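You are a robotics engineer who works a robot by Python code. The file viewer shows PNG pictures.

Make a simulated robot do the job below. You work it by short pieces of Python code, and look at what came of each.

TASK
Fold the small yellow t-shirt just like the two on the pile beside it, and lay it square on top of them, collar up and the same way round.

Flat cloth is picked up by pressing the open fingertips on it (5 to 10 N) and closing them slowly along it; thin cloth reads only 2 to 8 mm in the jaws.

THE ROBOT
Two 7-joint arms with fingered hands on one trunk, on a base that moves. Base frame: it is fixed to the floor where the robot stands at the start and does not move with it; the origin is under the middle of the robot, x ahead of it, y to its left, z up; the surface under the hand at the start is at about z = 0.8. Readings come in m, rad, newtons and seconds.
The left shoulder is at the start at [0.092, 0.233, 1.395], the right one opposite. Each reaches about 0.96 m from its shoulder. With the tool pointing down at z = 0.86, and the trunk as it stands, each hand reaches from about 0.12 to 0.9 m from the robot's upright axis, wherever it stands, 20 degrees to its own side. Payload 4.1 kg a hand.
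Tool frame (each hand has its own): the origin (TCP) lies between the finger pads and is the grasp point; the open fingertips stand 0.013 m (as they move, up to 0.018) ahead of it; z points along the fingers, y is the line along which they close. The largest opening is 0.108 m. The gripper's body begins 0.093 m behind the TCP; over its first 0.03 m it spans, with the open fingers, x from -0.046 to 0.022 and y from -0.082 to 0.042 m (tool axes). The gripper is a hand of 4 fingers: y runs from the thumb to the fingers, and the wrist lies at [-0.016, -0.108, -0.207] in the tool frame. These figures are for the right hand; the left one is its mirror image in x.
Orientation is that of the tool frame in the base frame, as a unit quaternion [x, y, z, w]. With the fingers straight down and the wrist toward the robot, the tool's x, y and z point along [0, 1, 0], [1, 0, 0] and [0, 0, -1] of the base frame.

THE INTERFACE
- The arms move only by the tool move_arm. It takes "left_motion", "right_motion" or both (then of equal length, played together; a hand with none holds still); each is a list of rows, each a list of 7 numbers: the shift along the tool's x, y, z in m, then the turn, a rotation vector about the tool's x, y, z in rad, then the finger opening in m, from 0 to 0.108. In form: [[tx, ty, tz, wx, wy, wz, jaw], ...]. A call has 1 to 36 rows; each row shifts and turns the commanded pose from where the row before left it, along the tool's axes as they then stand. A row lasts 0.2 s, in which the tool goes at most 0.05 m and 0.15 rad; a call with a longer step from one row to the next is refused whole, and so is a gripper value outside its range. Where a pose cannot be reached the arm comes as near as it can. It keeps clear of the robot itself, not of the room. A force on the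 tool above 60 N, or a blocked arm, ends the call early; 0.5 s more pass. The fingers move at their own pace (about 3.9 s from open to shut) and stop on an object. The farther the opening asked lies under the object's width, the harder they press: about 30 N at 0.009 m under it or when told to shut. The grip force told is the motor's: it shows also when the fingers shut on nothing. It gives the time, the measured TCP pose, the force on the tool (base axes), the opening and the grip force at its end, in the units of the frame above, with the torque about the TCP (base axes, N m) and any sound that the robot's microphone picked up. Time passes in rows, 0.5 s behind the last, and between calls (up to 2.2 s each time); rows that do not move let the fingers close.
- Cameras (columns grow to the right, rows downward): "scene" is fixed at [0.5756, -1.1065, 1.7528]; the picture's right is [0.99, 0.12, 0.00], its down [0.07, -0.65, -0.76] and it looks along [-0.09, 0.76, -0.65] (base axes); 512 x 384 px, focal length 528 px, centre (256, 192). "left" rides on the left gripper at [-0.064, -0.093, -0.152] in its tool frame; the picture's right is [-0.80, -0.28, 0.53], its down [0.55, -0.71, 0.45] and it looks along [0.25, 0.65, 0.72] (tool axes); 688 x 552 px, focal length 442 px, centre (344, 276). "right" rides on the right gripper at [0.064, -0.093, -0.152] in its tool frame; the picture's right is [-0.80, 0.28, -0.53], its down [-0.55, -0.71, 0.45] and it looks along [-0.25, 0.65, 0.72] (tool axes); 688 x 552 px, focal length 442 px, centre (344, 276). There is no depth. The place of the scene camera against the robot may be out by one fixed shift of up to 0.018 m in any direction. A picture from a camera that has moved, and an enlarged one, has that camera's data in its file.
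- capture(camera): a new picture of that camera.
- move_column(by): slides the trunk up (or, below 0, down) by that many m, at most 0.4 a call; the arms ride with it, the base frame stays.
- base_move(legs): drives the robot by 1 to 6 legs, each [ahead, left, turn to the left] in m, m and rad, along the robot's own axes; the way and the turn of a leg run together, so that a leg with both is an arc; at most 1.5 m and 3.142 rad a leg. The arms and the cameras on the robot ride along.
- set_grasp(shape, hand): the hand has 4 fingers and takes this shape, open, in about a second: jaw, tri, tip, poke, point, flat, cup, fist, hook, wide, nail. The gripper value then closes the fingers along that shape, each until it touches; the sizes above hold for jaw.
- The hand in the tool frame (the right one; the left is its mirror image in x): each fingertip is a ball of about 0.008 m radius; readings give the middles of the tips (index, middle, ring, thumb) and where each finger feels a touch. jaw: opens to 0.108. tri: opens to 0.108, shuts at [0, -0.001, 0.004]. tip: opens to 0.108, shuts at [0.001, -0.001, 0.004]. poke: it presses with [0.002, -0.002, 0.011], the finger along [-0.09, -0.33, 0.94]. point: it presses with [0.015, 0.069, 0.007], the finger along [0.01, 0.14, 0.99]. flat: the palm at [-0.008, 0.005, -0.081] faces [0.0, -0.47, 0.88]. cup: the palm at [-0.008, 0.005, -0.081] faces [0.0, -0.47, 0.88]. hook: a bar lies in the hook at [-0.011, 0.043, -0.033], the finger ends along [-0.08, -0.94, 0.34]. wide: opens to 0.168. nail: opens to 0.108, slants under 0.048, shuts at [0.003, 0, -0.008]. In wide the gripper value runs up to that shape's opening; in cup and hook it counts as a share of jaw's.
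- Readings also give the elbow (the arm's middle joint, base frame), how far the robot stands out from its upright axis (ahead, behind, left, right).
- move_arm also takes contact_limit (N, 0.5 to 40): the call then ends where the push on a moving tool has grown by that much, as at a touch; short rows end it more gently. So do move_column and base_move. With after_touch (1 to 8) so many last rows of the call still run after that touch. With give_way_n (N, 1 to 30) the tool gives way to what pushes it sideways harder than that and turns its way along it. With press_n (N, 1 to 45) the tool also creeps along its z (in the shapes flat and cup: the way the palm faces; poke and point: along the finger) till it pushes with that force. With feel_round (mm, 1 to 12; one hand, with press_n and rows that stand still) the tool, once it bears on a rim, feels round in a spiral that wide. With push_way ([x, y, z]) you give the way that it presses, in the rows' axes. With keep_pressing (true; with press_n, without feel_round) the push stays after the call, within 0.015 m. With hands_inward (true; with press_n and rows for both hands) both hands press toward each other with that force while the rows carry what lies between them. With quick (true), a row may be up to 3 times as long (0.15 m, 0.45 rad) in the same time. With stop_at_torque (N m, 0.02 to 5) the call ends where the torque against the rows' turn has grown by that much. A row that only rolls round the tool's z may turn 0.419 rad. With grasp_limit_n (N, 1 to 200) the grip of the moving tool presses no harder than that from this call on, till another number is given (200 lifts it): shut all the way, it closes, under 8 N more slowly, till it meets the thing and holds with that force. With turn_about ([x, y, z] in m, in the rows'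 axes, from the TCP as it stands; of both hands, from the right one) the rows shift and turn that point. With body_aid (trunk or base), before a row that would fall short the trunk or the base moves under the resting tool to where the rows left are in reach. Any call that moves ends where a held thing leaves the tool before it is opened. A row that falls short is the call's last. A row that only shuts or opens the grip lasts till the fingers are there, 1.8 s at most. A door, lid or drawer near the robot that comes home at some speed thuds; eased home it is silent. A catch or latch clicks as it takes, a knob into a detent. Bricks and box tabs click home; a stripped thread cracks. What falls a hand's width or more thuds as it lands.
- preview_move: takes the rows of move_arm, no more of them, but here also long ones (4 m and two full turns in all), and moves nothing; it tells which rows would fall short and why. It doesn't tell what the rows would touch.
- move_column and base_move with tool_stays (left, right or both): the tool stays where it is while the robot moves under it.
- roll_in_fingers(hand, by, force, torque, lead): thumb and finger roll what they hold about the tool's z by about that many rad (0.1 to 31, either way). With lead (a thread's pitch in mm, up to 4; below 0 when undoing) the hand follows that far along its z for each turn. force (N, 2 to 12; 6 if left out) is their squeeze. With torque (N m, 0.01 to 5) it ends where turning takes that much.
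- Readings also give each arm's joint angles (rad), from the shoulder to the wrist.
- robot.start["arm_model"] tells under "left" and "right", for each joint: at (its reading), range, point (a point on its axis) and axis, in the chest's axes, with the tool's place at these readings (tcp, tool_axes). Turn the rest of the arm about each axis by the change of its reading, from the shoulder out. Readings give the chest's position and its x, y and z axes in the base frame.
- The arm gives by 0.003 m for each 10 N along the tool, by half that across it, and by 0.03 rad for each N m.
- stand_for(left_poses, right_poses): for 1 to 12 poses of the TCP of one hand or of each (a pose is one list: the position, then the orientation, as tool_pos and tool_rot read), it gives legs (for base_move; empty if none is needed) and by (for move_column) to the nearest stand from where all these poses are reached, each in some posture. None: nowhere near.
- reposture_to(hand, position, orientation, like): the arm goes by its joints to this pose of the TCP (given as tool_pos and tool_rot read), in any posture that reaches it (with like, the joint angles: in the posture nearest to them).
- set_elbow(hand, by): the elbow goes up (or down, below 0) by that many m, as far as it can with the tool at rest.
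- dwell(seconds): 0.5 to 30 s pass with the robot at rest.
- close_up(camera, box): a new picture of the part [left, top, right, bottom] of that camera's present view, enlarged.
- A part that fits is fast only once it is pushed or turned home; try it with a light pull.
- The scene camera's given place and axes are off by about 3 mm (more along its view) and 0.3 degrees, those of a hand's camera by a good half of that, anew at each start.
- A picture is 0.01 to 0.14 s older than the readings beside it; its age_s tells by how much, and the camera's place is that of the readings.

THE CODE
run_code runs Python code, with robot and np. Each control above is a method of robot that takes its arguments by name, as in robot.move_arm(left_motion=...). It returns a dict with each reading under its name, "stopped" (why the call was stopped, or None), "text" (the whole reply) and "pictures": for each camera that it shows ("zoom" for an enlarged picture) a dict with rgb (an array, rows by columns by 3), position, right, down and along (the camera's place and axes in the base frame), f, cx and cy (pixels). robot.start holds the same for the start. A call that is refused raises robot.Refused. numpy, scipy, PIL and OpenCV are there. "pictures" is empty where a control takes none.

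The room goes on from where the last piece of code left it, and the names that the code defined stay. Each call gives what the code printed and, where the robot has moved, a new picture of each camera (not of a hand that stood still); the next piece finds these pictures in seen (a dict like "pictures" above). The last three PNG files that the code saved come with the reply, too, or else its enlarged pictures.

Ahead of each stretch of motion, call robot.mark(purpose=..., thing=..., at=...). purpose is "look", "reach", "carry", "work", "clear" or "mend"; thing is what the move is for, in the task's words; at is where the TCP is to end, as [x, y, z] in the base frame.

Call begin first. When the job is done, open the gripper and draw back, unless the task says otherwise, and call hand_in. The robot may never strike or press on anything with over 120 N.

Request:
begin()

```text
The code runs in /workdir/runs/start0.
clock: 0.0
left_tool_pos: [0.6725, -0.0531, 1.1195]
left_tool_rot: [0.707, 0.707, 0.0, -0.001]
left_force: [0.0, 0.0, 0.0]
left_torque: [0.0, 0.0, 0.0]
left_grip_width: 0.1076
left_grip_force: 0.1
left_shape: jaw
left_fingertips: [[-0.0083, 0.0613, 0.0039], [0.0101, 0.0612, 0.0041], [0.0284, 0.0625, 0.0003], [0.0067, -0.0615, 0.0012]]
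left_joint angles: [1.609, 0.529, -1.686, 1.784, 0.897, -1.232, 1.813]
left_elbow: [0.472, 0.283, 1.422]
right_tool_pos: [0.4384, -0.5434, 1.0359]
right_tool_rot: [0.706, 0.708, -0.001, 0.001]
right_force: [0.0, 0.0, 0.0]
right_torque: [0.0, 0.0, 0.0]
right_grip_width: 0.1079
right_grip_force: 0.0
right_shape: jaw
right_fingertips: [[0.0088, 0.0606, 0.0047], [-0.0097, 0.0626, 0.0042], [-0.0275, 0.0619, -0.0004], [-0.0071, -0.0608, 0.0019]]
right_joint angles: [-0.494, 1.908, -0.41, 2.026, -0.056, -0.204, 1.84]
right_elbow: [0.086, -0.608, 1.477]
trunk travel left (down, up): [-0.88, 0.06]
robot x, y, heading: [0.0024, -0.0023, 0.003]
stands out: [0.75, 0.29, 0.35, 0.68]
chest position: [0.0047, -0.003, 1.3731]
chest axes: [[1.0, 0.0, -0.0034], [0.0, 1.0, 0.0022], [0.0034, -0.0022, 1.0]]
at 0 s; pictures: scene, right, left
```

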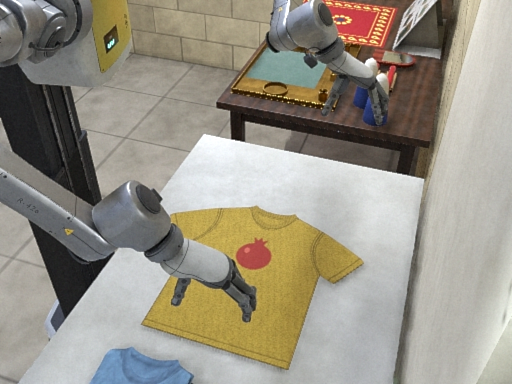

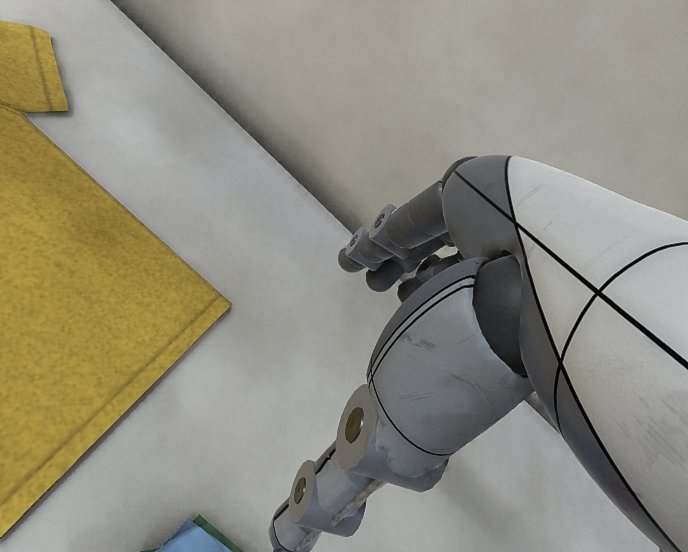

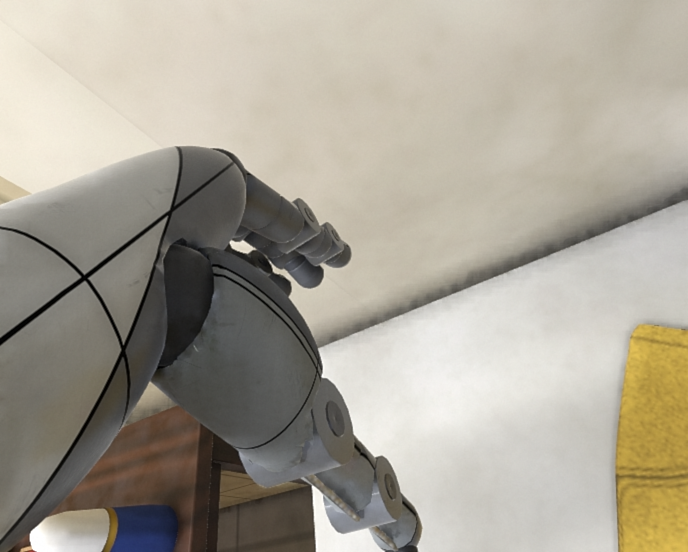

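```python
import numpy as np
from PIL import Image
print(robot.start.keys())
for k,v in robot.start['pictures'].items():
    print(k,{a:(np.round(b,4) if a!='rgb' else b.shape) for a,b in v.items()})
print(robot.start['arm_model'])
r=robot.close_up(camera='scene',box=[60,300,230,384])
Image.fromarray(r['pictures']['zoom']['rgb']).save('z1.png')
r2=robot.close_up(camera='scene',box=[120,180,380,384])
Image.fromarray(r2['pictures']['zoom']['rgb']).save('z2.png')
print(r['text'])
print({a:(np.round(b,4) if a!='rgb' else b.shape) for a,b in r['pictures']['zoom'].items()})
```

```text
dict_keys(['stopped', 'text', 'clock', 'left_tool_pos', 'left_tool_rot', 'left_force', 'left_torque', 'left_grip_width', 'left_grip_force', 'left_shape', 'left_fingertips', 'left_joint angles', 'left_elbow', 'right_tool_pos', 'right_tool_rot', 'right_force', 'right_torque', 'right_grip_width', 'right_grip_force', 'right_shape', 'right_fingertips', 'right_joint angles', 'right_elbow', 'trunk travel left (down, up)', 'robot x, y, heading', 'stands out', 'chest position', 'chest axes', 'pictures', 'arm_model'])
scene {'position': array([ 0.5756, -1.1065,  1.7528]), 'right': array([0.9933, 0.1153, 0.    ]), 'down': array([ 0.0749, -0.6451, -0.7604]), 'along': array([-0.0877,  0.7553, -0.6494]), 'f': np.float64(527.5), 'cx': np.float64(256.0), 'cy': np.float64(192.0), 'age_s': np.float64(0.102), 'rgb': (384, 512, 3)}
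right {'position': array([ 0.3456, -0.4791,  1.1879]), 'right': array([ 0.2849, -0.7968,  0.5329]), 'down': array([-0.7052, -0.5507, -0.4464]), 'along': array([ 0.6492, -0.2486, -0.7189]), 'f': np.float64(441.7), 'cx': np.float64(344.0), 'cy': np.float64(276.0), 'age_s': np.float64(0.092), 'rgb': (552, 688, 3)}
left {'position': array([ 0.58  , -0.1173,  1.2711]), 'right': array([-0.2835, -0.7973, -0.5328]), 'down': array([-0.7068,  0.5492, -0.4459]), 'along': array([ 0.6481,  0.2502, -0.7193]), 'f': np.float64(441.7), 'cx': np.float64(344.0), 'cy': np.float64(276.0), 'age_s': np.float64(0.103), 'rgb': (552, 688, 3)}
{'left': {'at': [1.60937, 0.52971, -1.68616, 1.7839, 0.8971, -1.23273, 1.8141], 'range': [[-1.15192, 2.96706], [-0.40143, 2.56563], [-2.56563, 2.56563], [0.03491, 2.51327], [-2.86234, 2.86234], [-2.00713, 2.00713], [-3.00197, 3.00197]], 'point': [[0.0653, 0.1687, 0.0002], [0.0869, 0.2357, 0.0217], [0.1987, 0.2594, 0.0338], [0.4667, 0.2866, 0.0501], [0.5004, 0.1902, 0.0087], [0.5554, -0.0312, -0.0423], [0.5887, -0.0314, -0.086]], 'axis': [[0.001, -0.956, -0.2934], [-0.0418, -0.2932, 0.9551], [-0.9727, -0.2067, -0.106], [0.0152, 0.3987, -0.917], [-0.0209, 0.917, 0.3984], [-0.7718, 0.2385, -0.5894], [-0.6065, 0.0025, 0.7951]], 'slides': [False, False, False, False, False, False, False], 'tcp': [0.6648, -0.0481, -0.2485], 'tool_axes': [[-0.0004, 1.0, -0.0035], [1.0, 0.0005, 0.0058], [0.0058, -0.0035, -1.0]]}, 'right': {'at': [-0.49428, 1.9073, -0.40945, 2.02545, -0.05655, -0.20508, 1.83905], 'range': [[-1.15192, 2.96706], [-0.40143, 2.56563], [-2.56563, 2.56563], [0.03491, 2.51327], [-2.86234, 2.86234], [-2.00713, 2.00713], [-3.00197, 3.00197]], 'point': [[0.0653, -0.1626, 0.0009], [0.0549, -0.2354, 0.0035], [0.0568, -0.3439, 0.0412], [0.0807, -0.6049, 0.1057],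 [0.148, -0.6147, 0.0189], [0.3217, -0.554, -0.1253], [0.3551, -0.5542, -0.169]], 'axis': [[-0.001, -0.9547, 0.2976], [-0.8819, 0.1412, 0.4499], [0.0162, -0.9445, 0.3281], [0.7833, 0.2159, 0.5829], [0.5512, 0.1924, -0.8119], [0.7658, 0.2696, 0.5838], [0.6071, -0.0038, -0.7946]], 'slides': [False, False, False, False, False, False, False], 'tcp': [0.4312, -0.5388, -0.3316], 'tool_axes': [[-0.0015, 1.0, -0.0059], [1.0, 0.0015, 0.0066], [0.0066, -0.0058, -1.0]]}}
3.01 times; it has an f, cx and cy of its own
{'position': array([ 0.5756, -1.1065,  1.7528]), 'right': array([0.9933, 0.1153, 0.    ]), 'down': array([ 0.0749, -0.6451, -0.7604]), 'along': array([-0.0877,  0.7553, -0.6494]), 'f': np.float64(1588.8), 'cx': np.float64(590.3), 'cy': np.float64(-194.3), 'age_s': np.float64(0.102), 'rgb': (384, 512, 3)}
at 0 s; pictures: z1.png, z2.png
```

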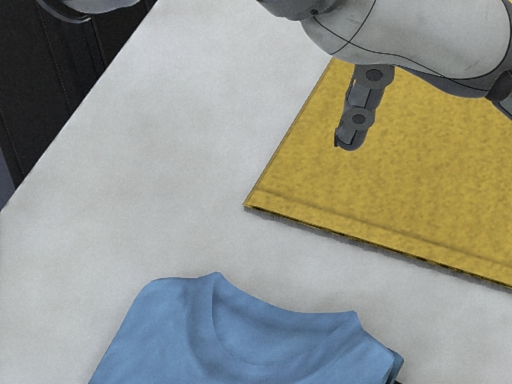

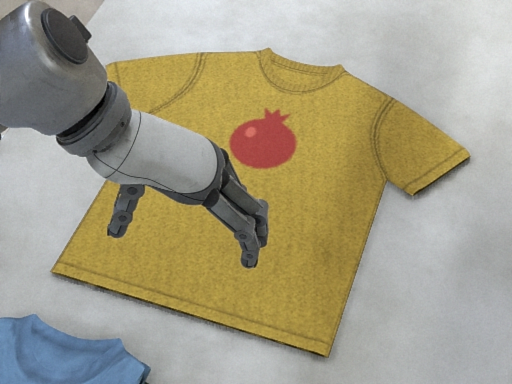

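```python
from scipy.spatial.transform import Rotation as R
import cv2
def ray(c,u,v):
    d=np.array(c['along'])+np.array(c['right'])*(u-c['cx'])/c['f']+np.array(c['down'])*(v-c['cy'])/c['f']
    return np.array(c['position']),d/np.linalg.norm(d)
def bp(c,u,v,z=0.8):
    p,d=ray(c,u,v); return p+d*(z-p[2])/d[2]
def proj(c,P):
    d=np.array(P)-np.array(c['position']); w=d@np.array(c['along'])
    return np.array([c['cx']+c['f']*(d@np.array(c['right']))/w,c['cy']+c['f']*(d@np.array(c['down']))/w])
def tri(obs):
    A=np.zeros((3,3));b=np.zeros(3)
    for c,u,v in obs:
        p,d=ray(c,u,v);M=np.eye(3)-np.outer(d,d);A+=M;b+=M@p
    X=np.linalg.solve(A,b)
    return X,[np.round(proj(c,X)-[u,v],1) for c,u,v in obs]
np.set_printoptions(precision=4,suppress=True,linewidth=150)
P0=robot.start['pictures']
Z1=r['pictures']['zoom'];Z2=r2['pictures']['zoom']
for n,(u,v) in dict(hemL=(52,270),hemR=(329,357),pitR=(386,180),slvRb=(412,195),slvRt=(470,156),shR=(391,96),nkR=(342,65),nkL=(268,48),shL=(204,53),slvLt=(108,63)).items():
    print(n,bp(Z2,u,v,0.803))
for n,(u,v) in dict(a=(152,281),nl=(217,272),nr=(355,312),b=(402,358),c=(89,383)).items():
    print(n,bp(Z1,u,v,0.83))
for u,v in [(204,134),(424,178),(20,383),(398,383),(110,260)]:
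    print('table',bp(P0['scene'],u,v))
print(tri([(Z2,329,357),(P0['right'],231,305)]))
print(tri([(Z2,412,195),(P0['right'],68,110)]))
print(tri([(Z2,470,156),(P0['right'],48,31),(P0['left'],636,325)]))
def ortho(c,x0,x1,y0,y1,z,s=1500):
    # picture: right = +x, up = +y
    xs=x0+np.arange(int((x1-x0)*s))/s; ys=y1-np.arange(int((y1-y0)*s))/s
    X,Y=np.meshgrid(xs,ys); D=np.stack([X,Y,np.full_like(X,z)],-1)-np.array(c['position'])
    w=D@np.array(c['along']); u=c['cx']+c['f']*(D@np.array(c['right']))/w; v=c['cy']+c['f']*(D@np.array(c['down']))/w
    u[w<=0]=-10
    im=cv2.remap(np.ascontiguousarray(c['rgb']),u.astype(np.float32)-0.5,v.astype(np.float32)-0.5,cv2.INTER_CUBIC)
    return im
def grid(im,x0,x1,y0,y1,s=1500,step=0.05):
    im=im.copy();ov=im.copy()
    for x in np.arange(np.ceil(x0/step)*step,x1,step):
        u=int(round((x-x0)*s));cv2.line(ov,(u,0),(u,im.shape[0]),(255,0,255),1)
    for y in np.arange(np.ceil(y0/step)*step,y1,step):
        v=int(round((y1-y)*s));cv2.line(ov,(0,v),(im.shape[1],v),(255,0,255),1)
    im=cv2.addWeighted(im,0.75,ov,0.25,0)
    for x in np.arange(np.ceil(x0/step)*step,x1,step):
        u=int(round((x-x0)*s));cv2.putText(im,'%.2f'%x,(u+2,12),0,0.4,(255,0,0),1)
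    for y in np.arange(np.ceil(y0/step)*step,y1,step):
        v=int(round((y1-y)*s));cv2.putText(im,'%.2f'%y,(2,v-2),0,0.4,(255,0,0),1)
    return im
B=(0.05,0.95,-0.9,0.2)
Image.fromarray(grid(ortho(P0['scene'],*B,0.803,900),*B,900)).save('o1.png')
```

```text
hemL [ 0.2536 -0.4616  0.803 ]
hemR [ 0.5748 -0.5346  0.803 ]
pitR [ 0.6285 -0.2839  0.803 ]
slvRb [ 0.6607 -0.3042  0.803 ]
slvRt [ 0.7337 -0.2317  0.803 ]
shR [ 0.6316 -0.1347  0.803 ]
nkR [ 0.562  -0.0807  0.803 ]
nkL [ 0.4548 -0.0573  0.803 ]
shL [ 0.3656 -0.0783  0.803 ]
slvLt [ 0.235  -0.1145  0.803 ]
a [ 0.2185 -0.5482  0.83  ]
nl [ 0.2593 -0.5366  0.83  ]
nr [ 0.3573 -0.5553  0.83  ]
b [ 0.3944 -0.584   0.83  ]
c [ 0.2029 -0.6235  0.83  ]
table [0.2491 0.2657 0.8   ]
table [0.9188 0.1188 0.8   ]
table [ 0.0553 -0.6221  0.8   ]
table [ 0.7887 -0.537   0.8   ]
table [ 0.1256 -0.2904  0.8   ]
(array([ 0.5795, -0.5196,  0.7873]), [array([ 4.7, -4.1]), array([0.5, 6.5])])
(array([ 0.6649, -0.286 ,  0.7951]), [array([ 2.8, -6.9]), array([3.8, 9.8])])
(array([ 0.7404, -0.2097,  0.7942]), [array([ 3.6, -7.7]), array([ 4.3, 10.3]), array([2.1, 1.6])])
at 0 s; pictures: o1.png
```

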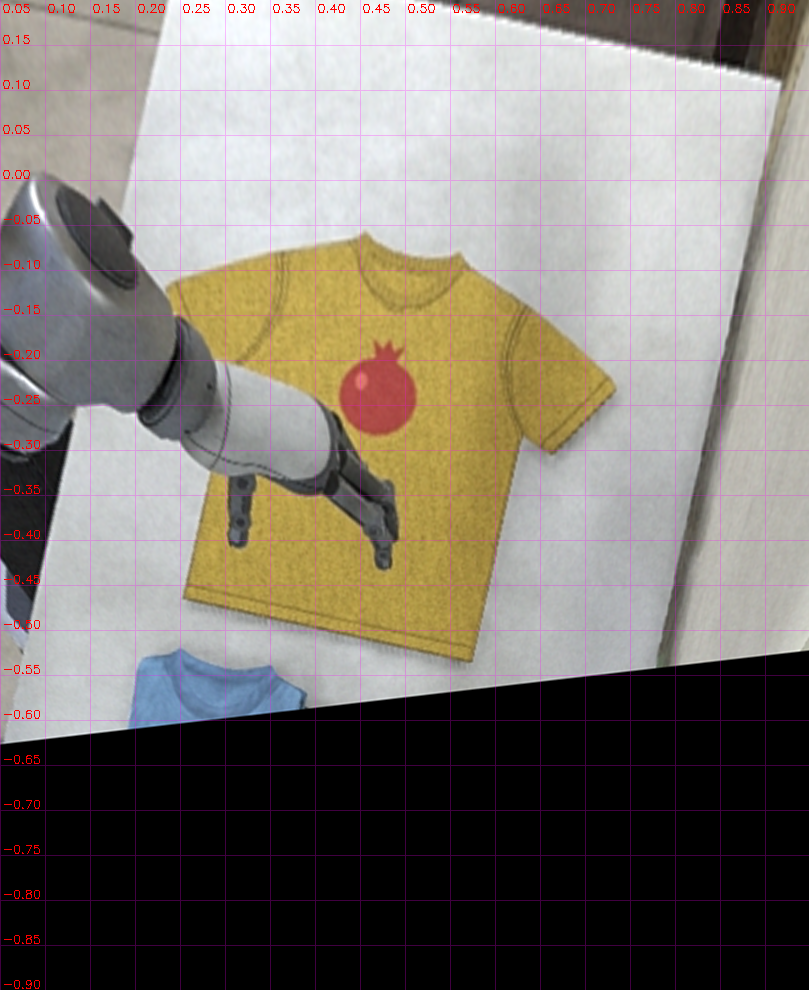

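```python
a=robot.close_up(camera='scene',box=[232,190,317,254])['pictures']['zoom']
b=robot.close_up(camera='scene',box=[95,320,205,384])['pictures']['zoom']
c=robot.close_up(camera='right',box=[120,460,270,552])['pictures']['zoom']
for n,im in zip('abc',(a,b,c)):
    Image.fromarray(im['rgb']).resize((im['rgb'].shape[1]*3//2,im['rgb'].shape[0]*3//2),Image.LANCZOS).save(n+'.png')
```

```text
at 0 s; pictures: a.png, b.png, c.png
```

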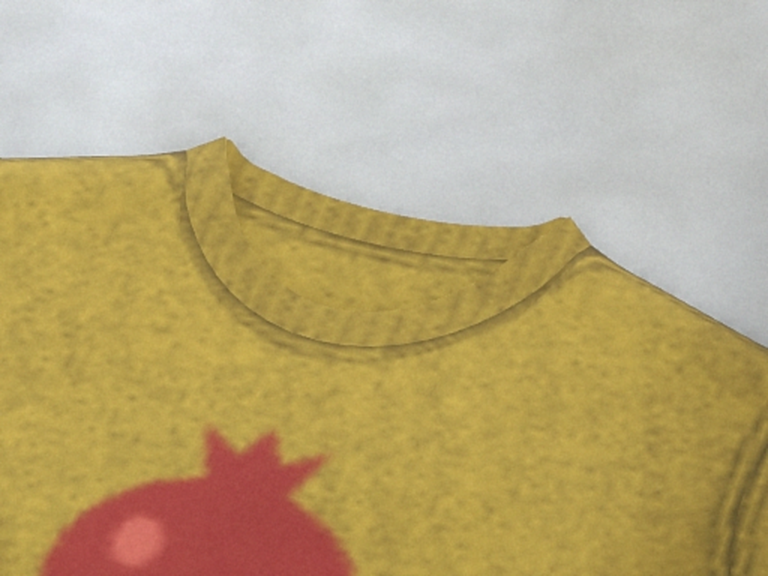

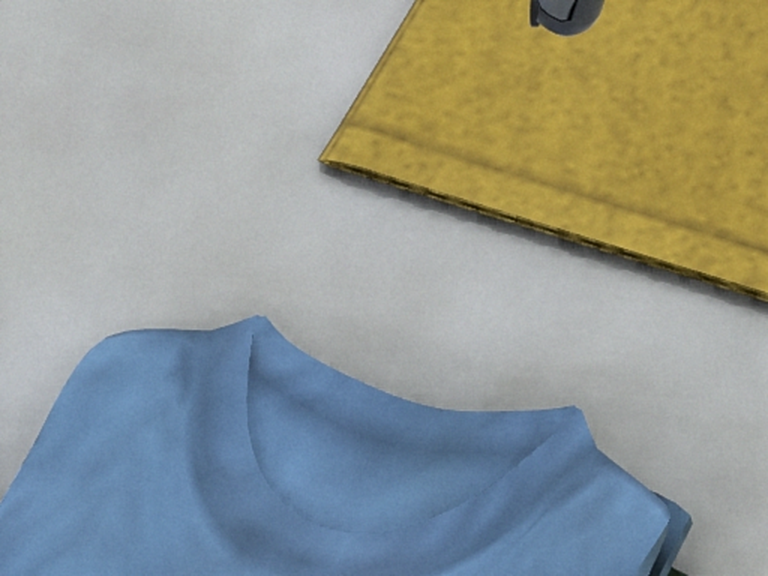

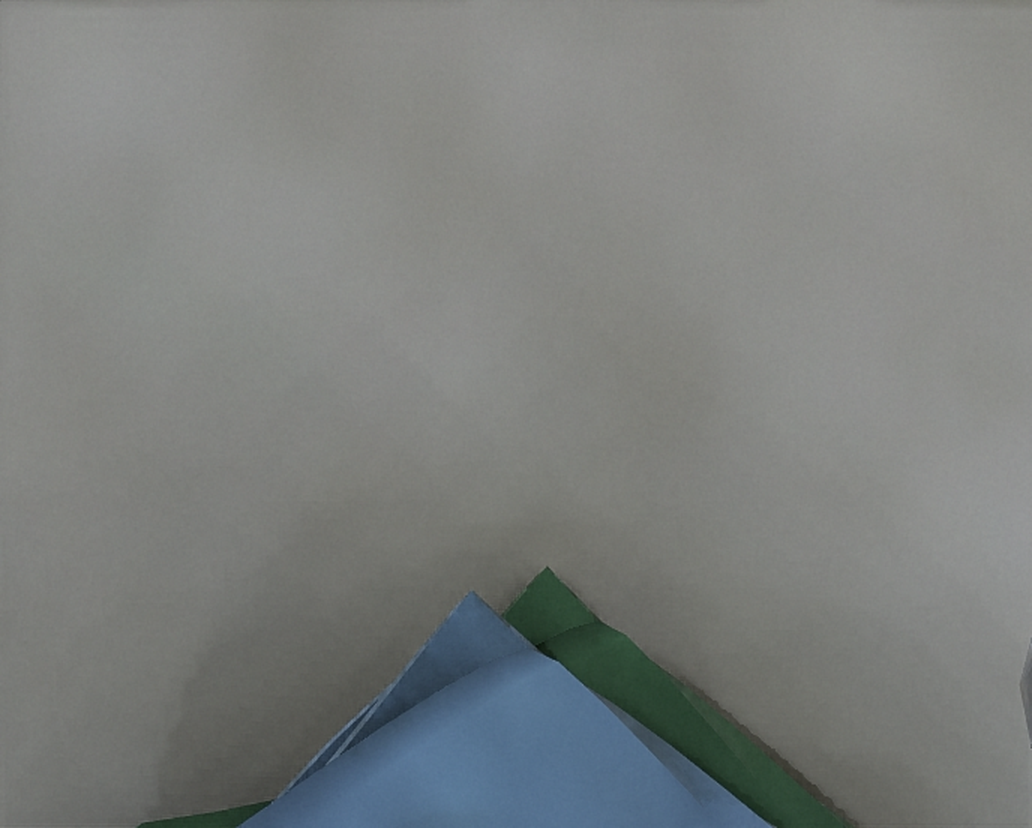

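```python
B=(0.05,1.0,-1.3,0.2)
Image.fromarray(grid(ortho(P0['right'],*B,0.8,700),*B,700,0.1)).save('o1.png')
a=robot.close_up(camera='scene',box=[0,150,200,384])['pictures']['zoom']
Image.fromarray(a['rgb']).resize((a['rgb'].shape[1]*2,a['rgb'].shape[0]*2),Image.LANCZOS).save('a.png')
print(a['rgb'].shape)
for n in ['left','right']:
    p=np.array(robot.start[n+'_tool_pos']);Rm=R.from_quat(robot.start[n+'_tool_rot']).as_matrix()
    for t in robot.start[n+'_fingertips']:
        print(n,p+Rm@t,proj(P0['scene'],p+Rm@t))
import inspect
print([m for m in dir(robot) if not m.startswith('_')])
```

```text
(384, 512, 3)
left [ 0.7338 -0.0614  1.1155] [379.136  113.1661]
left [ 0.7337 -0.043   1.1153] [378.5878 108.9359]
left [ 0.735  -0.0247  1.1192] [378.9346 103.3573]
left [ 0.611  -0.0464  1.1184] [324.6389 105.2938]
right [ 0.499  -0.5344  1.0312] [250.0976 293.1204]
right [ 0.501  -0.5529  1.0317] [249.9464 301.6535]
right [ 0.5004 -0.5707  1.0364] [248.2104 308.4539]
right [ 0.3776 -0.5507  1.034 ] [178.6407 293.0533]
['Refused', 'start']
at 0 s; pictures: o1.png, a.png
```

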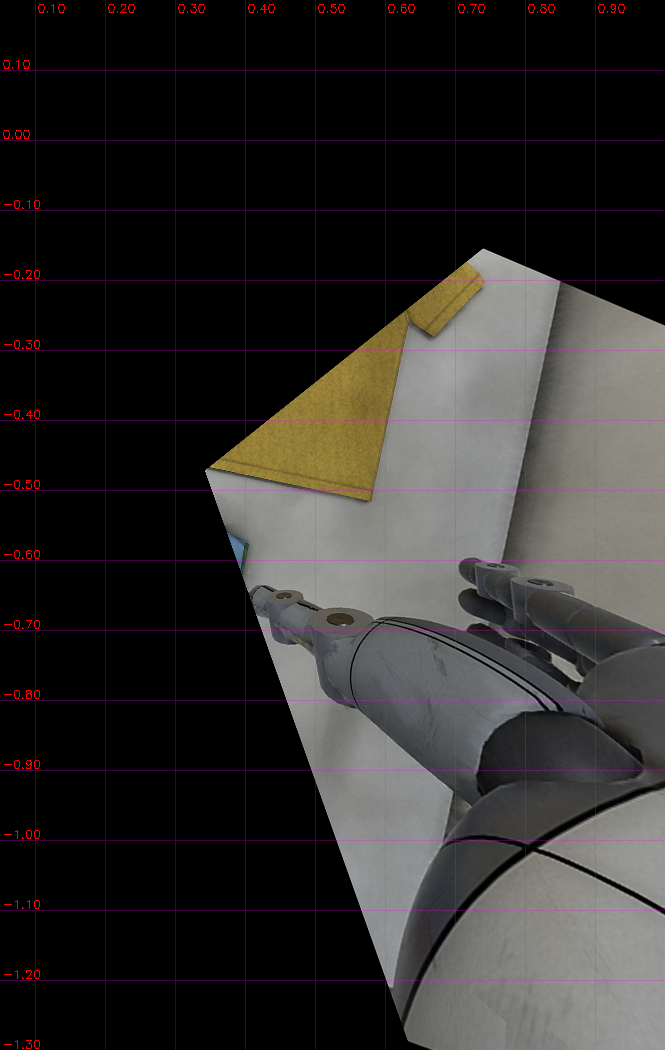

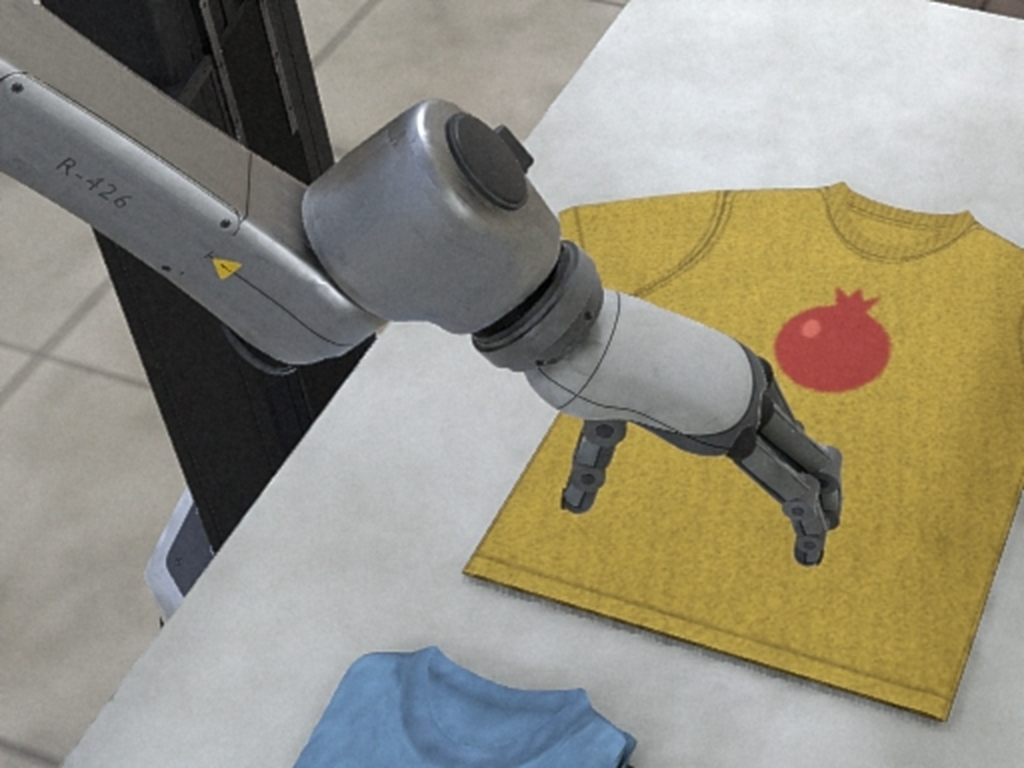

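```python
def zoom(cam,box): return robot.close_up(camera=cam,box=box)['pictures']['zoom']
def save(c,n,k=1):
    im=c['rgb'] if isinstance(c,dict) else c
    Image.fromarray(im).resize((int(im.shape[1]*k),int(im.shape[0]*k)),Image.LANCZOS).save(n+'.png')
def ymask(im):
    h=cv2.cvtColor(np.ascontiguousarray(im),cv2.COLOR_RGB2HSV)
    return ((h[...,0]>15)&(h[...,0]<35)&(h[...,1]>110)&(h[...,2]>70)).astype(np.uint8)
ZS=zoom('scene',[305,225,385,285]); ZR=zoom('right',[0,0,150,120]); ZL=zoom('left',[560,290,688,392])
ZSh=zoom('scene',[250,324,330,384]); ZRh=zoom('right',[170,260,290,356]); ZT=zoom('scene',[160,255,270,337]); ZT2=zoom('scene',[305,65,400,136])
def tile(cs,n,w=688,h=552):
    ims=[]
    for c in cs:
        im=np.zeros((h,w,3),np.uint8);a=c['rgb'];im[:a.shape[0],:a.shape[1]]=a;ims.append(im)
    save(np.hstack(ims),n)
tile([ZR,ZL],'a');tile([ZS,ZSh],'b',512,384);tile([ZRh,ZT],'c')
```

```text
at 0 s; pictures: a.png, b.png, c.png
```

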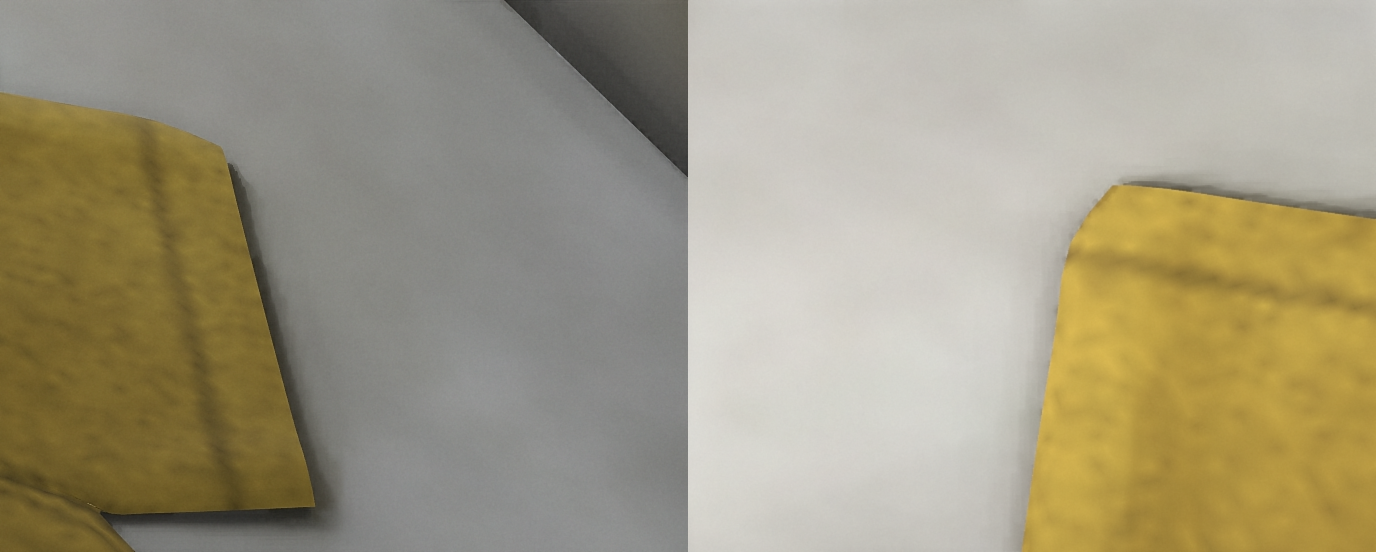

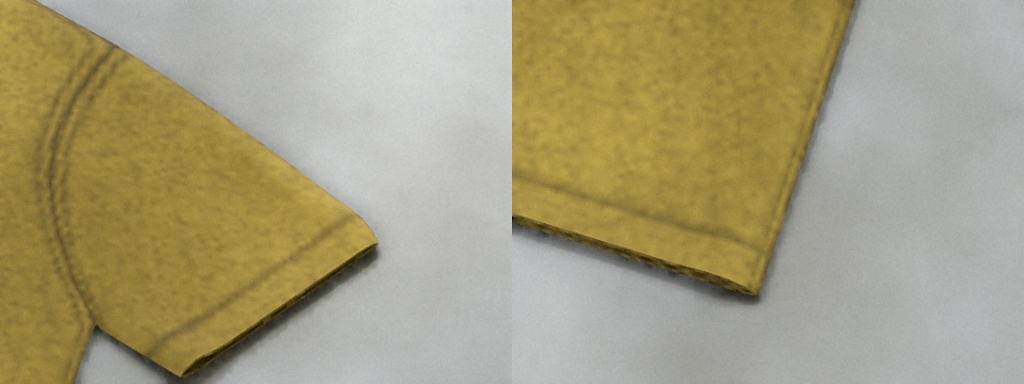

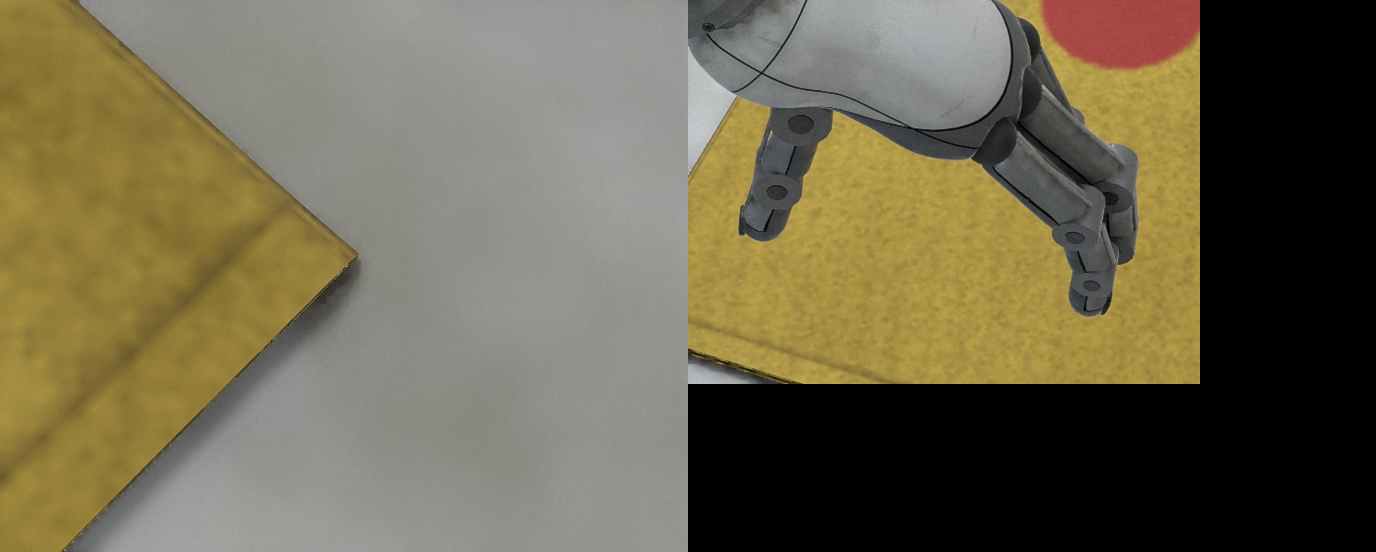

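```python
from scipy.optimize import least_squares
print('LR sleeve tip',tri([(ZR,223,147),(ZL,1114-688,185)]))
feat=[[(ZS,378,244),(ZR,223,147),(ZL,426,185)],[(ZS,182,377),(ZR,315,507)],[(ZS,97,325),(ZR,101,512)],[(ZSh,757-512,295),(ZRh,358,257)]]
p=np.array(robot.start['right_tool_pos']);Rm=R.from_quat(robot.start['right_tool_rot']).as_matrix();ft=robot.start['right_fingertips']
known=[(ZT,764-688,220,p+Rm@ft[3]),(ZT,1089-688,297,p+Rm@ft[2])]
def fix(c,x):
    c=dict(c);Q=R.from_rotvec(x[3:6]);c['position']=np.array(c['position'])+x[:3]
    for k in('right','down','along'):c[k]=Q.apply(np.array(c[k]))
    return c
def res(x):
    out=list(x[3:6]/0.004)+list(x[:3]/0.015)
    for i,f in enumerate(feat):
        X=np.array([x[7+2*i],x[8+2*i],x[6]])
        for j,(c,u,v) in enumerate(f):
            cc=fix(c,x) if j==0 else c
            out+=list((proj(cc,X)-[u,v])/c['f']*np.linalg.norm(X-cc['position'])/(0.001 if j==0 else 0.002))
    for c,u,v,X in known:
        out+=list((proj(fix(c,x),X)-[u,v])/c['f']*0.9/0.002)
    return out
x0=np.r_[np.zeros(6),0.8,0.74,-0.21,0.66,-0.28,0.63,-0.26,0.58,-0.52]
s=least_squares(res,x0);print(s.x,np.round(s.fun,1));CAL=s.x[:6]
S=lambda c:fix(c,CAL)
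for n,(u,v) in dict(hemL=(52,270),hemR=(329,357),pitR=(386,180),slvRb=(412,195),slvRt=(470,156),shR=(391,96),nkR=(342,65),nkL=(268,48),shL=(204,53),slvLt=(108,63)).items():
    print(n,bp(S(Z2),u,v,s.x[6]))
for u,v in [(204,134),(424,178),(20,383),(398,383),(110,260)]:
    print('table',bp(S(P0['scene']),u,v))
```

```text
LR sleeve tip (array([ 0.7368, -0.2088,  0.8067]), [array([ 4.8, -0.5]), array([-0.,  6.])])
[ 0.002   0.0114  0.0076  0.004  -0.001   0.0022  0.8053  0.7372 -0.2084  0.6641 -0.2823  0.6325 -0.2609  0.5757 -0.5157] [ 1.  -0.3  0.6  0.1  0.8  0.5  0.1 -0.2  0.6  0.4 -0.4  0.9  0.   0.1 -0.1 -0.  -0.2 -0.3  0.5 -0.2  0.1 -0.2  0.2  0.3  0.1  0.8  0.1  0.3]
hemL [ 0.2526 -0.442   0.8053]
hemR [ 0.5765 -0.5148  0.8053]
pitR [ 0.6302 -0.2611  0.8053]
slvRb [ 0.6627 -0.2815  0.8053]
slvRt [ 0.7363 -0.2079  0.8053]
shR [ 0.6329 -0.1098  0.8053]
nkR [ 0.5625 -0.0554  0.8053]
nkL [ 0.4542 -0.0319  0.8053]
shL [ 0.3643 -0.0536  0.8053]
slvLt [ 0.2325 -0.0907  0.8053]
table [0.2447 0.2987 0.8   ]
table [0.9237 0.1514 0.8   ]
table [ 0.0523 -0.6035  0.8   ]
table [ 0.7927 -0.5152  0.8   ]
table [ 0.1219 -0.2672  0.8   ]
at 0 s; pictures: none, as the robot has not moved
```

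```python
O=np.array([0.4146,-0.4784,0.0]);TH=np.radians(-12.67)
RT=R.from_euler('z',TH)
def W(u,v,z): return O+RT.apply([u,v,z])
def T(p): return RT.inv().apply(np.array(p)-O)
R0=R.from_matrix(np.array([[0,1,0],[1,0,0],[0,0,-1]]).T)
def ori(yaw=0,tu=0,tv=0):
    # yaw about vertical (deg); tu: fingers lean toward +u; tv: fingers lean toward +v
    return RT*R.from_euler('x',tv,degrees=True)*R.from_euler('y',-tu,degrees=True)*R.from_euler('z',yaw,degrees=True)*R0
print(RT.inv().apply(ori(0,30,0).apply([0,0,1])),RT.inv().apply(ori(90,0,30).apply([0,0,1])),RT.inv().apply(ori(90).apply([0,1,0])))
for n,(u,v) in dict(hemL=(52,270),hemR=(329,357),pitR=(386,180),slvRb=(412,195),slvRt=(470,156),shR=(391,96),nkR=(342,65),nkL=(268,48),shL=(204,53),slvLt=(108,63)).items():
    print(n,T(bp(S(Z2),u,v,0.805)))
print('robot',T([0.0024,-0.0023,0]),'edge',T([0.1219,-0.2672,0]),T([0.0523,-0.6035,0]),'wall',T([0.7927,-0.5152,0]))
AM=robot.start['arm_model']
def fk(h,q,full=False):
    m=AM[h];Rm=np.eye(3);t=np.zeros(3);pts=[]
    for i in range(7):
        a=np.array(m['axis'][i]);a=a/np.linalg.norm(a);p=np.array(m['point'][i])
        pts.append(Rm@p+t)
        Q=R.from_rotvec(a*(q[i]-m['at'][i])).as_matrix()
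        t=Rm@(p-Q@p)+t;Rm=Rm@Q
    tc=Rm@np.array(m['tcp'])+t;ax=Rm@np.array(m['tool_axes']).T
    return (tc,ax,pts) if full else (tc,ax)
def ik(h,pos,rot,q0,stand,cz=1.373):
    # stand: (u,v) of robot, heading along +u
    pc=T(pos)-np.array([stand[0],stand[1],cz]);Rc=(RT.inv()*rot).as_matrix()
    rg=np.array(AM[h]['range'])
    def f(q):
        p,a=fk(h,q);return np.r_[(p-pc)*10,R.from_matrix(a@Rc.T).as_rotvec()*2,(q-q0)*0.02]
    s=least_squares(f,np.clip(q0,rg[:,0]+.06,rg[:,1]-.06),bounds=(rg[:,0]+.05,rg[:,1]-.05))
    return s.x,np.linalg.norm(s.fun[:3])/10,np.linalg.norm(s.fun[3:6])/2,fk(h,s.x,True)[2][3]
for stand in [(-0.54,0.13),(-0.54,0.05)]:
    print(stand)
    for h,seq in dict(left=[(-0.09,0.39,0.81,0,0,0),(0.05,0.39,0.99,0,0,0),(-0.16,0.39,0.82,0,35,0),(0.02,0.39,0.81,0,0,0),(0.03,0.39,0.82,0,-35,0),(-0.01,0.22,0.82,-90,0,0),(-0.04,-0.07,1.1,-90,0,0),(-0.04,-0.29,0.87,-90,0,35)],
                      right=[(-0.09,0.03,0.81,0,0,0),(0.05,0.03,0.99,0,0,0),(-0.16,0.03,0.82,0,35,0),(0.02,0.03,0.81,0,0,0),(0.03,0.03,0.82,0,-35,0),(-0.14,0.22,0.82,90,0,0),(-0.16,-0.07,1.1,90,0,0),(-0.16,-0.29,0.87,90,0,35)]).items():
        q=np.array(AM[h]['at'])
        for p in seq:
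            q,e1,e2,el=ik(h,W(*p[:3]),ori(*p[3:]),q,stand);print(h,p,np.round(q,2),round(e1,3),round(e2,3),np.round(el,2))
```

```text
[ 0.5    0.    -0.866] [-0.     0.5   -0.866] [0. 1. 0.]
hemL [-0.1662  0.0002  0.805 ]
hemR [0.1659 0.0002 0.805 ]
pitR [0.1626 0.2596 0.805 ]
slvRb [0.1989 0.2468 0.805 ]
slvRt [0.2545 0.3347 0.805 ]
shR [0.1321 0.4078 0.805 ]
nkR [0.0515 0.4455 0.805 ]
nkL [-0.0594  0.4446  0.805 ]
shL [-0.1424  0.4037  0.805 ]
slvLt [-0.2629  0.3386  0.805 ]
robot [-0.5066  0.3741  0.    ] edge [-0.3319  0.1419  0.    ] [-0.326  -0.2015  0.    ] wall [0.377 0.047 0.   ]
(-0.54, 0.13)
left (-0.09, 0.39, 0.81, 0, 0, 0) [ 0.81  1.02 -1.99  1.94 -0.24 -1.    2.16] 0.0 0.0 [ 0.3   0.53 -0.14]
left (0.05, 0.39, 0.99, 0, 0, 0) [ 1.28  1.16 -1.96  2.08  0.31 -0.88  1.88] 0.0 0.0 [0.34 0.52 0.01]
left (-0.16, 0.39, 0.82, 0, 35, 0) [ 0.61  0.87 -2.2   1.78 -0.91 -1.65  2.52] 0.0 0.0 [ 0.25  0.5  -0.22]
left (0.02, 0.39, 0.81, 0, 0, 0) [ 1.1   0.89 -2.19  1.69 -0.09 -0.77  2.32] 0.0 0.0 [ 0.37  0.47 -0.09]
left (0.03, 0.39, 0.82, 0, -35, 0) [ 1.14  0.8  -1.87  1.49  1.31 -0.78  1.09] 0.0 0.001 [ 0.4   0.43 -0.09]
left (-0.01, 0.22, 0.82, -90, 0, 0) [ 1.01  0.73 -1.67  1.65  1.54 -0.42 -0.63] 0.0 0.001 [ 0.39  0.42 -0.14]
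left (-0.04, -0.07, 1.1, -90, 0, 0) [ 1.47  0.38 -1.46  1.81  1.33 -0.76  0.21] 0.0 0.0 [ 0.47  0.24 -0.01]
left (-0.04, -0.29, 0.87, -90, 0, 35) [ 1.33 -0.35 -1.68  0.88  1.25 -0.78  0.08] 0.081 0.386 [ 0.36  0.01 -0.13]
right (-0.09, 0.03, 0.81, 0, 0, 0) [ 0.2   0.52 -1.14  1.88 -0.23 -1.27  1.32] 0.0 0.0 [ 0.16 -0.4  -0.33]
right (0.05, 0.03, 0.99, 0, 0, 0) [ 0.57  0.53 -0.91  1.99  0.21 -1.56  1.14] 0.0 0.0 [ 0.3  -0.39 -0.27]
right (-0.16, 0.03, 0.82, 0, 35, 0) [ 0.22  0.6  -1.62  1.71 -1.07 -1.44  2.03] 0.0 0.0 [ 0.15 -0.42 -0.32]
right (0.02, 0.03, 0.81, 0, 0, 0) [ 0.64  0.6  -1.43  1.67  0.05 -1.13  1.61] 0.0 0.0 [ 0.31 -0.4  -0.25]
right (0.03, 0.03, 0.82, 0, -35, 0) [ 0.81  0.48 -1.22  1.4   0.92 -1.31  1.06] 0.0 0.0 [ 0.37 -0.35 -0.23]
right (-0.14, 0.22, 0.82, 90, 0, 0) [ 0.83  0.45 -1.65  1.79  0.67 -0.62  0.18] 0.0 0.0 [ 0.36 -0.34 -0.23]
right (-0.16, -0.07, 1.1, 90, 0, 0) [ 0.25  0.64 -0.03  2.46  1.56 -1.86 -0.43] 0.011 0.062 [ 0.19 -0.46 -0.29]
right (-0.16, -0.29, 0.87, 90, 0, 35) [ 0.03  0.6   0.33  1.31  1.78 -1.96 -1.7 ] 0.0 0.0 [ 0.11 -0.46 -0.31]
(-0.54, 0.05)
left (-0.09, 0.39, 0.81, 0, 0, 0) [ 0.72  1.18 -1.89  1.87 -0.34 -0.8   2.15] 0.0 0.0 [ 0.25  0.57 -0.11]
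left (0.05, 0.39, 0.99, 0, 0, 0) [ 1.24  1.31 -1.97  2.02  0.27 -0.71  1.81] 0.0 0.0 [0.3  0.56 0.02]
left (-0.16, 0.39, 0.82, 0, 35, 0) [ 0.57  1.04 -2.16  1.72 -1.03 -1.52  2.64] 0.0 0.0 [ 0.22  0.55 -0.18]
left (0.02, 0.39, 0.81, 0, 0, 0) [ 1.12  0.99 -2.28  1.6  -0.28 -0.61  2.49] 0.0 0.0 [ 0.35  0.5  -0.07]
left (0.03, 0.39, 0.82, 0, -35, 0) [ 1.11  0.9  -1.86  1.45  1.39 -0.74  0.9 ] 0.0 0.001 [ 0.38  0.47 -0.08]
left (-0.01, 0.22, 0.82, -90, 0, 0) [ 0.88  0.86 -1.48  1.65  1.67 -0.56 -0.9 ] 0.0 0.001 [ 0.35  0.47 -0.15]
left (-0.04, -0.07, 1.1, -90, 0, 0) [ 1.29  0.54 -1.31  1.98  1.29 -0.91  0.12] 0.0 0.0 [ 0.45  0.33 -0.06]
left (-0.04, -0.29, 0.87, -90, 0, 35) [ 1.32 -0.35 -1.67  0.83  1.33 -0.93 -0.04] 0.043 0.225 [ 0.36  0.01 -0.13]
right (-0.09, 0.03, 0.81, 0, 0, 0) [ 0.24  0.32 -1.17  1.77 -0.28 -1.35  1.31] 0.0 0.0 [ 0.17 -0.33 -0.36]
right (0.05, 0.03, 0.99, 0, 0, 0) [ 0.59  0.3  -0.91  1.87  0.09 -1.64  1.11] 0.0 0.0 [ 0.31 -0.3  -0.29]
right (-0.16, 0.03, 0.82, 0, 35, 0) [ 0.27  0.4  -1.67  1.61 -1.02 -1.52  1.96] 0.0 0.0 [ 0.17 -0.36 -0.35]
right (0.02, 0.03, 0.81, 0, 0, 0) [ 0.61  0.4  -1.36  1.56  0.02 -1.22  1.54] 0.0 0.0 [ 0.31 -0.33 -0.29]
right (0.03, 0.03, 0.82, 0, -35, 0) [ 0.79  0.27 -1.11  1.26  0.8  -1.4   1.05] 0.0 0.0 [ 0.36 -0.27 -0.25]
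right (-0.14, 0.22, 0.82, 90, 0, 0) [ 0.81  0.25 -1.58  1.64  0.71 -0.71  0.14] 0.0 0.0 [ 0.36 -0.26 -0.26]
right (-0.16, -0.07, 1.1, 90, 0, 0) [ 0.35  0.42 -0.21  2.46  1.37 -1.96 -0.29] 0.015 0.08 [ 0.24 -0.38 -0.32]
right (-0.16, -0.29, 0.87, 90, 0, 35) [-0.02  0.42  0.37  1.56  1.68 -1.94 -1.56] 0.0 0.0 [ 0.09 -0.4  -0.34]
at 0 s; pictures: none, as the robot has not moved
```

```python
ST=robot.start
def upd(r):
    global ST
    ST=r;return r
def pose(h): return np.array(ST[h+'_tool_pos']),R.from_quat(ST[h+'_tool_rot'])
def show(r=None):
    r=r or ST
    print('stopped',r['stopped'],'clock',r['clock'],'base',r['robot x, y, heading'],'chest',r['chest position'])
    for h in('left','right'):
        Q=RT.inv()*R.from_quat(r[h+'_tool_rot'])
        print(h,'uvz',T(r[h+'_tool_pos']),'z',np.round(Q.apply([0,0,1]),2),'y',np.round(Q.apply([0,1,0]),2),'F',np.round(RT.inv().apply(r[h+'_force']),1),'w',r[h+'_grip_width'],'gf',r[h+'_grip_force'],'q',r[h+'_joint angles'])
def leg_to(u,v,hd=TH):
    x,y,a=ST['robot x, y, heading'];g=W(u,v,0);d=np.array([g[0]-x,g[1]-y,0]);t=hd-a
    l=R.from_euler('z',-(a+t/2)).apply(d)/np.sinc(t/2/np.pi)
    return [float(l[0]),float(l[1]),float(t)]
leg=leg_to(-0.55,0.17);print(leg)
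robot.mark(purpose='reach',thing='small yellow t-shirt',at=W(-0.114,-0.373,1.036).tolist())
r=upd(robot.base_move(legs=[leg]));show();print(r['text'])
```

```text
[-0.06610222706729442, -0.1983765624722815, -0.22413321622768156]
stopped None clock 2.4 base [-0.0875, -0.193, -0.233] chest [-0.0846, -0.1959, 1.3732]
left uvz [0.1189 0.1141 1.1197] z [-0.  0. -1.] y [ 1. -0. -0.] F [0.7 1.  0.5] w 0.1076 gf 0.0 q [1.609, 0.531, -1.686, 1.784, 0.899, -1.232, 1.812]
right uvz [-0.1172 -0.3753  1.0362] z [-0. -0. -1.] y [ 1. -0. -0.] F [ 0.7 -0.8 -1.5] w 0.1079 gf 0.1 q [-0.49, 1.909, -0.412, 2.028, -0.045, -0.206, 1.831]
clock: 2.4
left_tool_pos: [0.5556, -0.3932, 1.1197]
left_tool_rot: [0.782, 0.623, 0.0, -0.001]
left_force: [0.9, 0.8, 0.5]
left_torque: [-0.05, 0.26, -0.1]
left_grip_width: 0.1076
left_grip_force: 0.0
left_shape: jaw
left_fingertips: [[-0.0083, 0.0613, 0.0039], [0.0101, 0.0612, 0.0041], [0.0284, 0.0625, 0.0003], [0.0067, -0.0615, 0.0012]]
left_joint angles: [1.609, 0.531, -1.686, 1.784, 0.899, -1.232, 1.812]
left_elbow: [0.435, -0.02, 1.422]
right_tool_pos: [0.2179, -0.8188, 1.0362]
right_tool_rot: [0.782, 0.624, -0.001, -0.001]
right_force: [0.5, -0.9, -1.5]
right_torque: [0.13, 0.16, 0.03]
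right_grip_width: 0.1079
right_grip_force: 0.1
right_shape: jaw
right_fingertips: [[0.0088, 0.0606, 0.0047], [-0.0097, 0.0626, 0.0042], [-0.0275, 0.0619, -0.0004], [-0.0071, -0.0608, 0.0019]]
right_joint angles: [-0.49, 1.909, -0.412, 2.028, -0.045, -0.206, 1.831]
right_elbow: [-0.14, -0.803, 1.478]
trunk travel left (down, up): [-0.88, 0.06]
robot x, y, heading: [-0.0875, -0.193, -0.233]
stands out: [0.76, 0.29, 0.35, 0.68]
chest position: [-0.0846, -0.1959, 1.3732]
chest axes: [[0.9748, -0.223, -0.0032], [0.223, 0.9748, 0.0026], [0.0026, -0.0032, 1.0]]
at 2 s; pictures: scene, right, left
```

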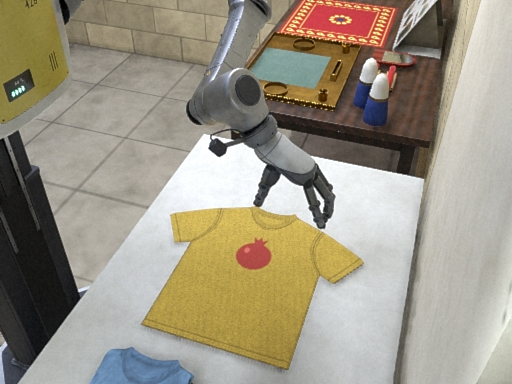

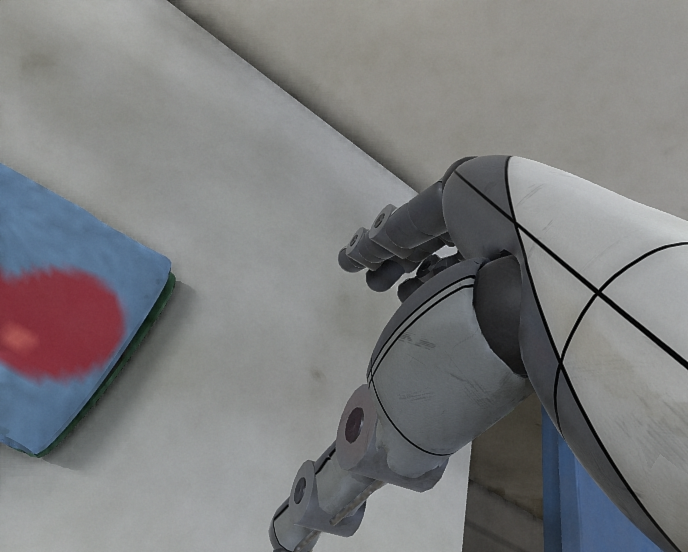

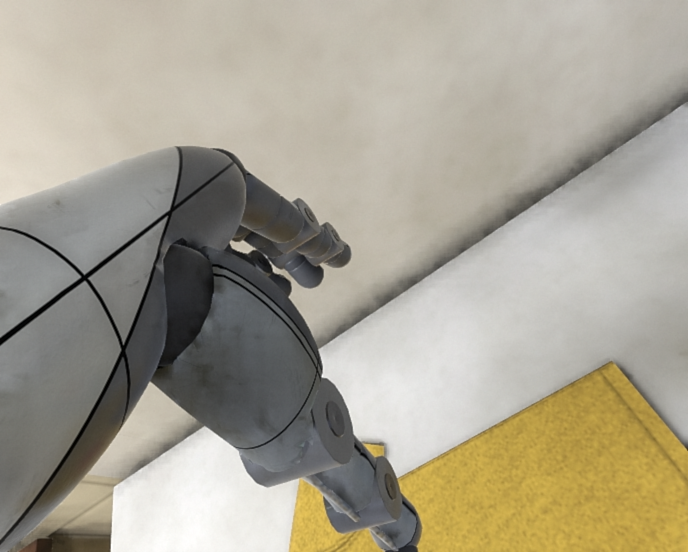

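```python
P1=dict(seen)
def orthoT(c,u0,u1,v0,v1,z,s=1500):
    us=u0+np.arange(int((u1-u0)*s))/s; vs=v1-np.arange(int((v1-v0)*s))/s
    U,V=np.meshgrid(us,vs);Pw=O+RT.apply(np.stack([U,V,np.full_like(U,z)],-1).reshape(-1,3))
    D=Pw.reshape(U.shape+(3,))-np.array(c['position'])
    w=D@np.array(c['along']); u=c['cx']+c['f']*(D@np.array(c['right']))/w; v=c['cy']+c['f']*(D@np.array(c['down']))/w
    u[w<=0]=-10
    im=cv2.remap(np.ascontiguousarray(c['rgb']),u.astype(np.float32)-0.5,v.astype(np.float32)-0.5,cv2.INTER_CUBIC)
    return grid(im,u0,u1,v0,v1,s)
ZP1=zoom('right',[0,150,260,480]);save(ZP1,'a',1.5)
ZY=zoom('scene',[80,180,380,384]);save(orthoT(S(ZY),-0.32,0.32,-0.15,0.5,0.805),'b')
save(orthoT(P1['right'],-0.25,0.05,-0.38,-0.05,0.84,2500),'c')
```

```text
at 2 s; pictures: a.png, b.png, c.png
```

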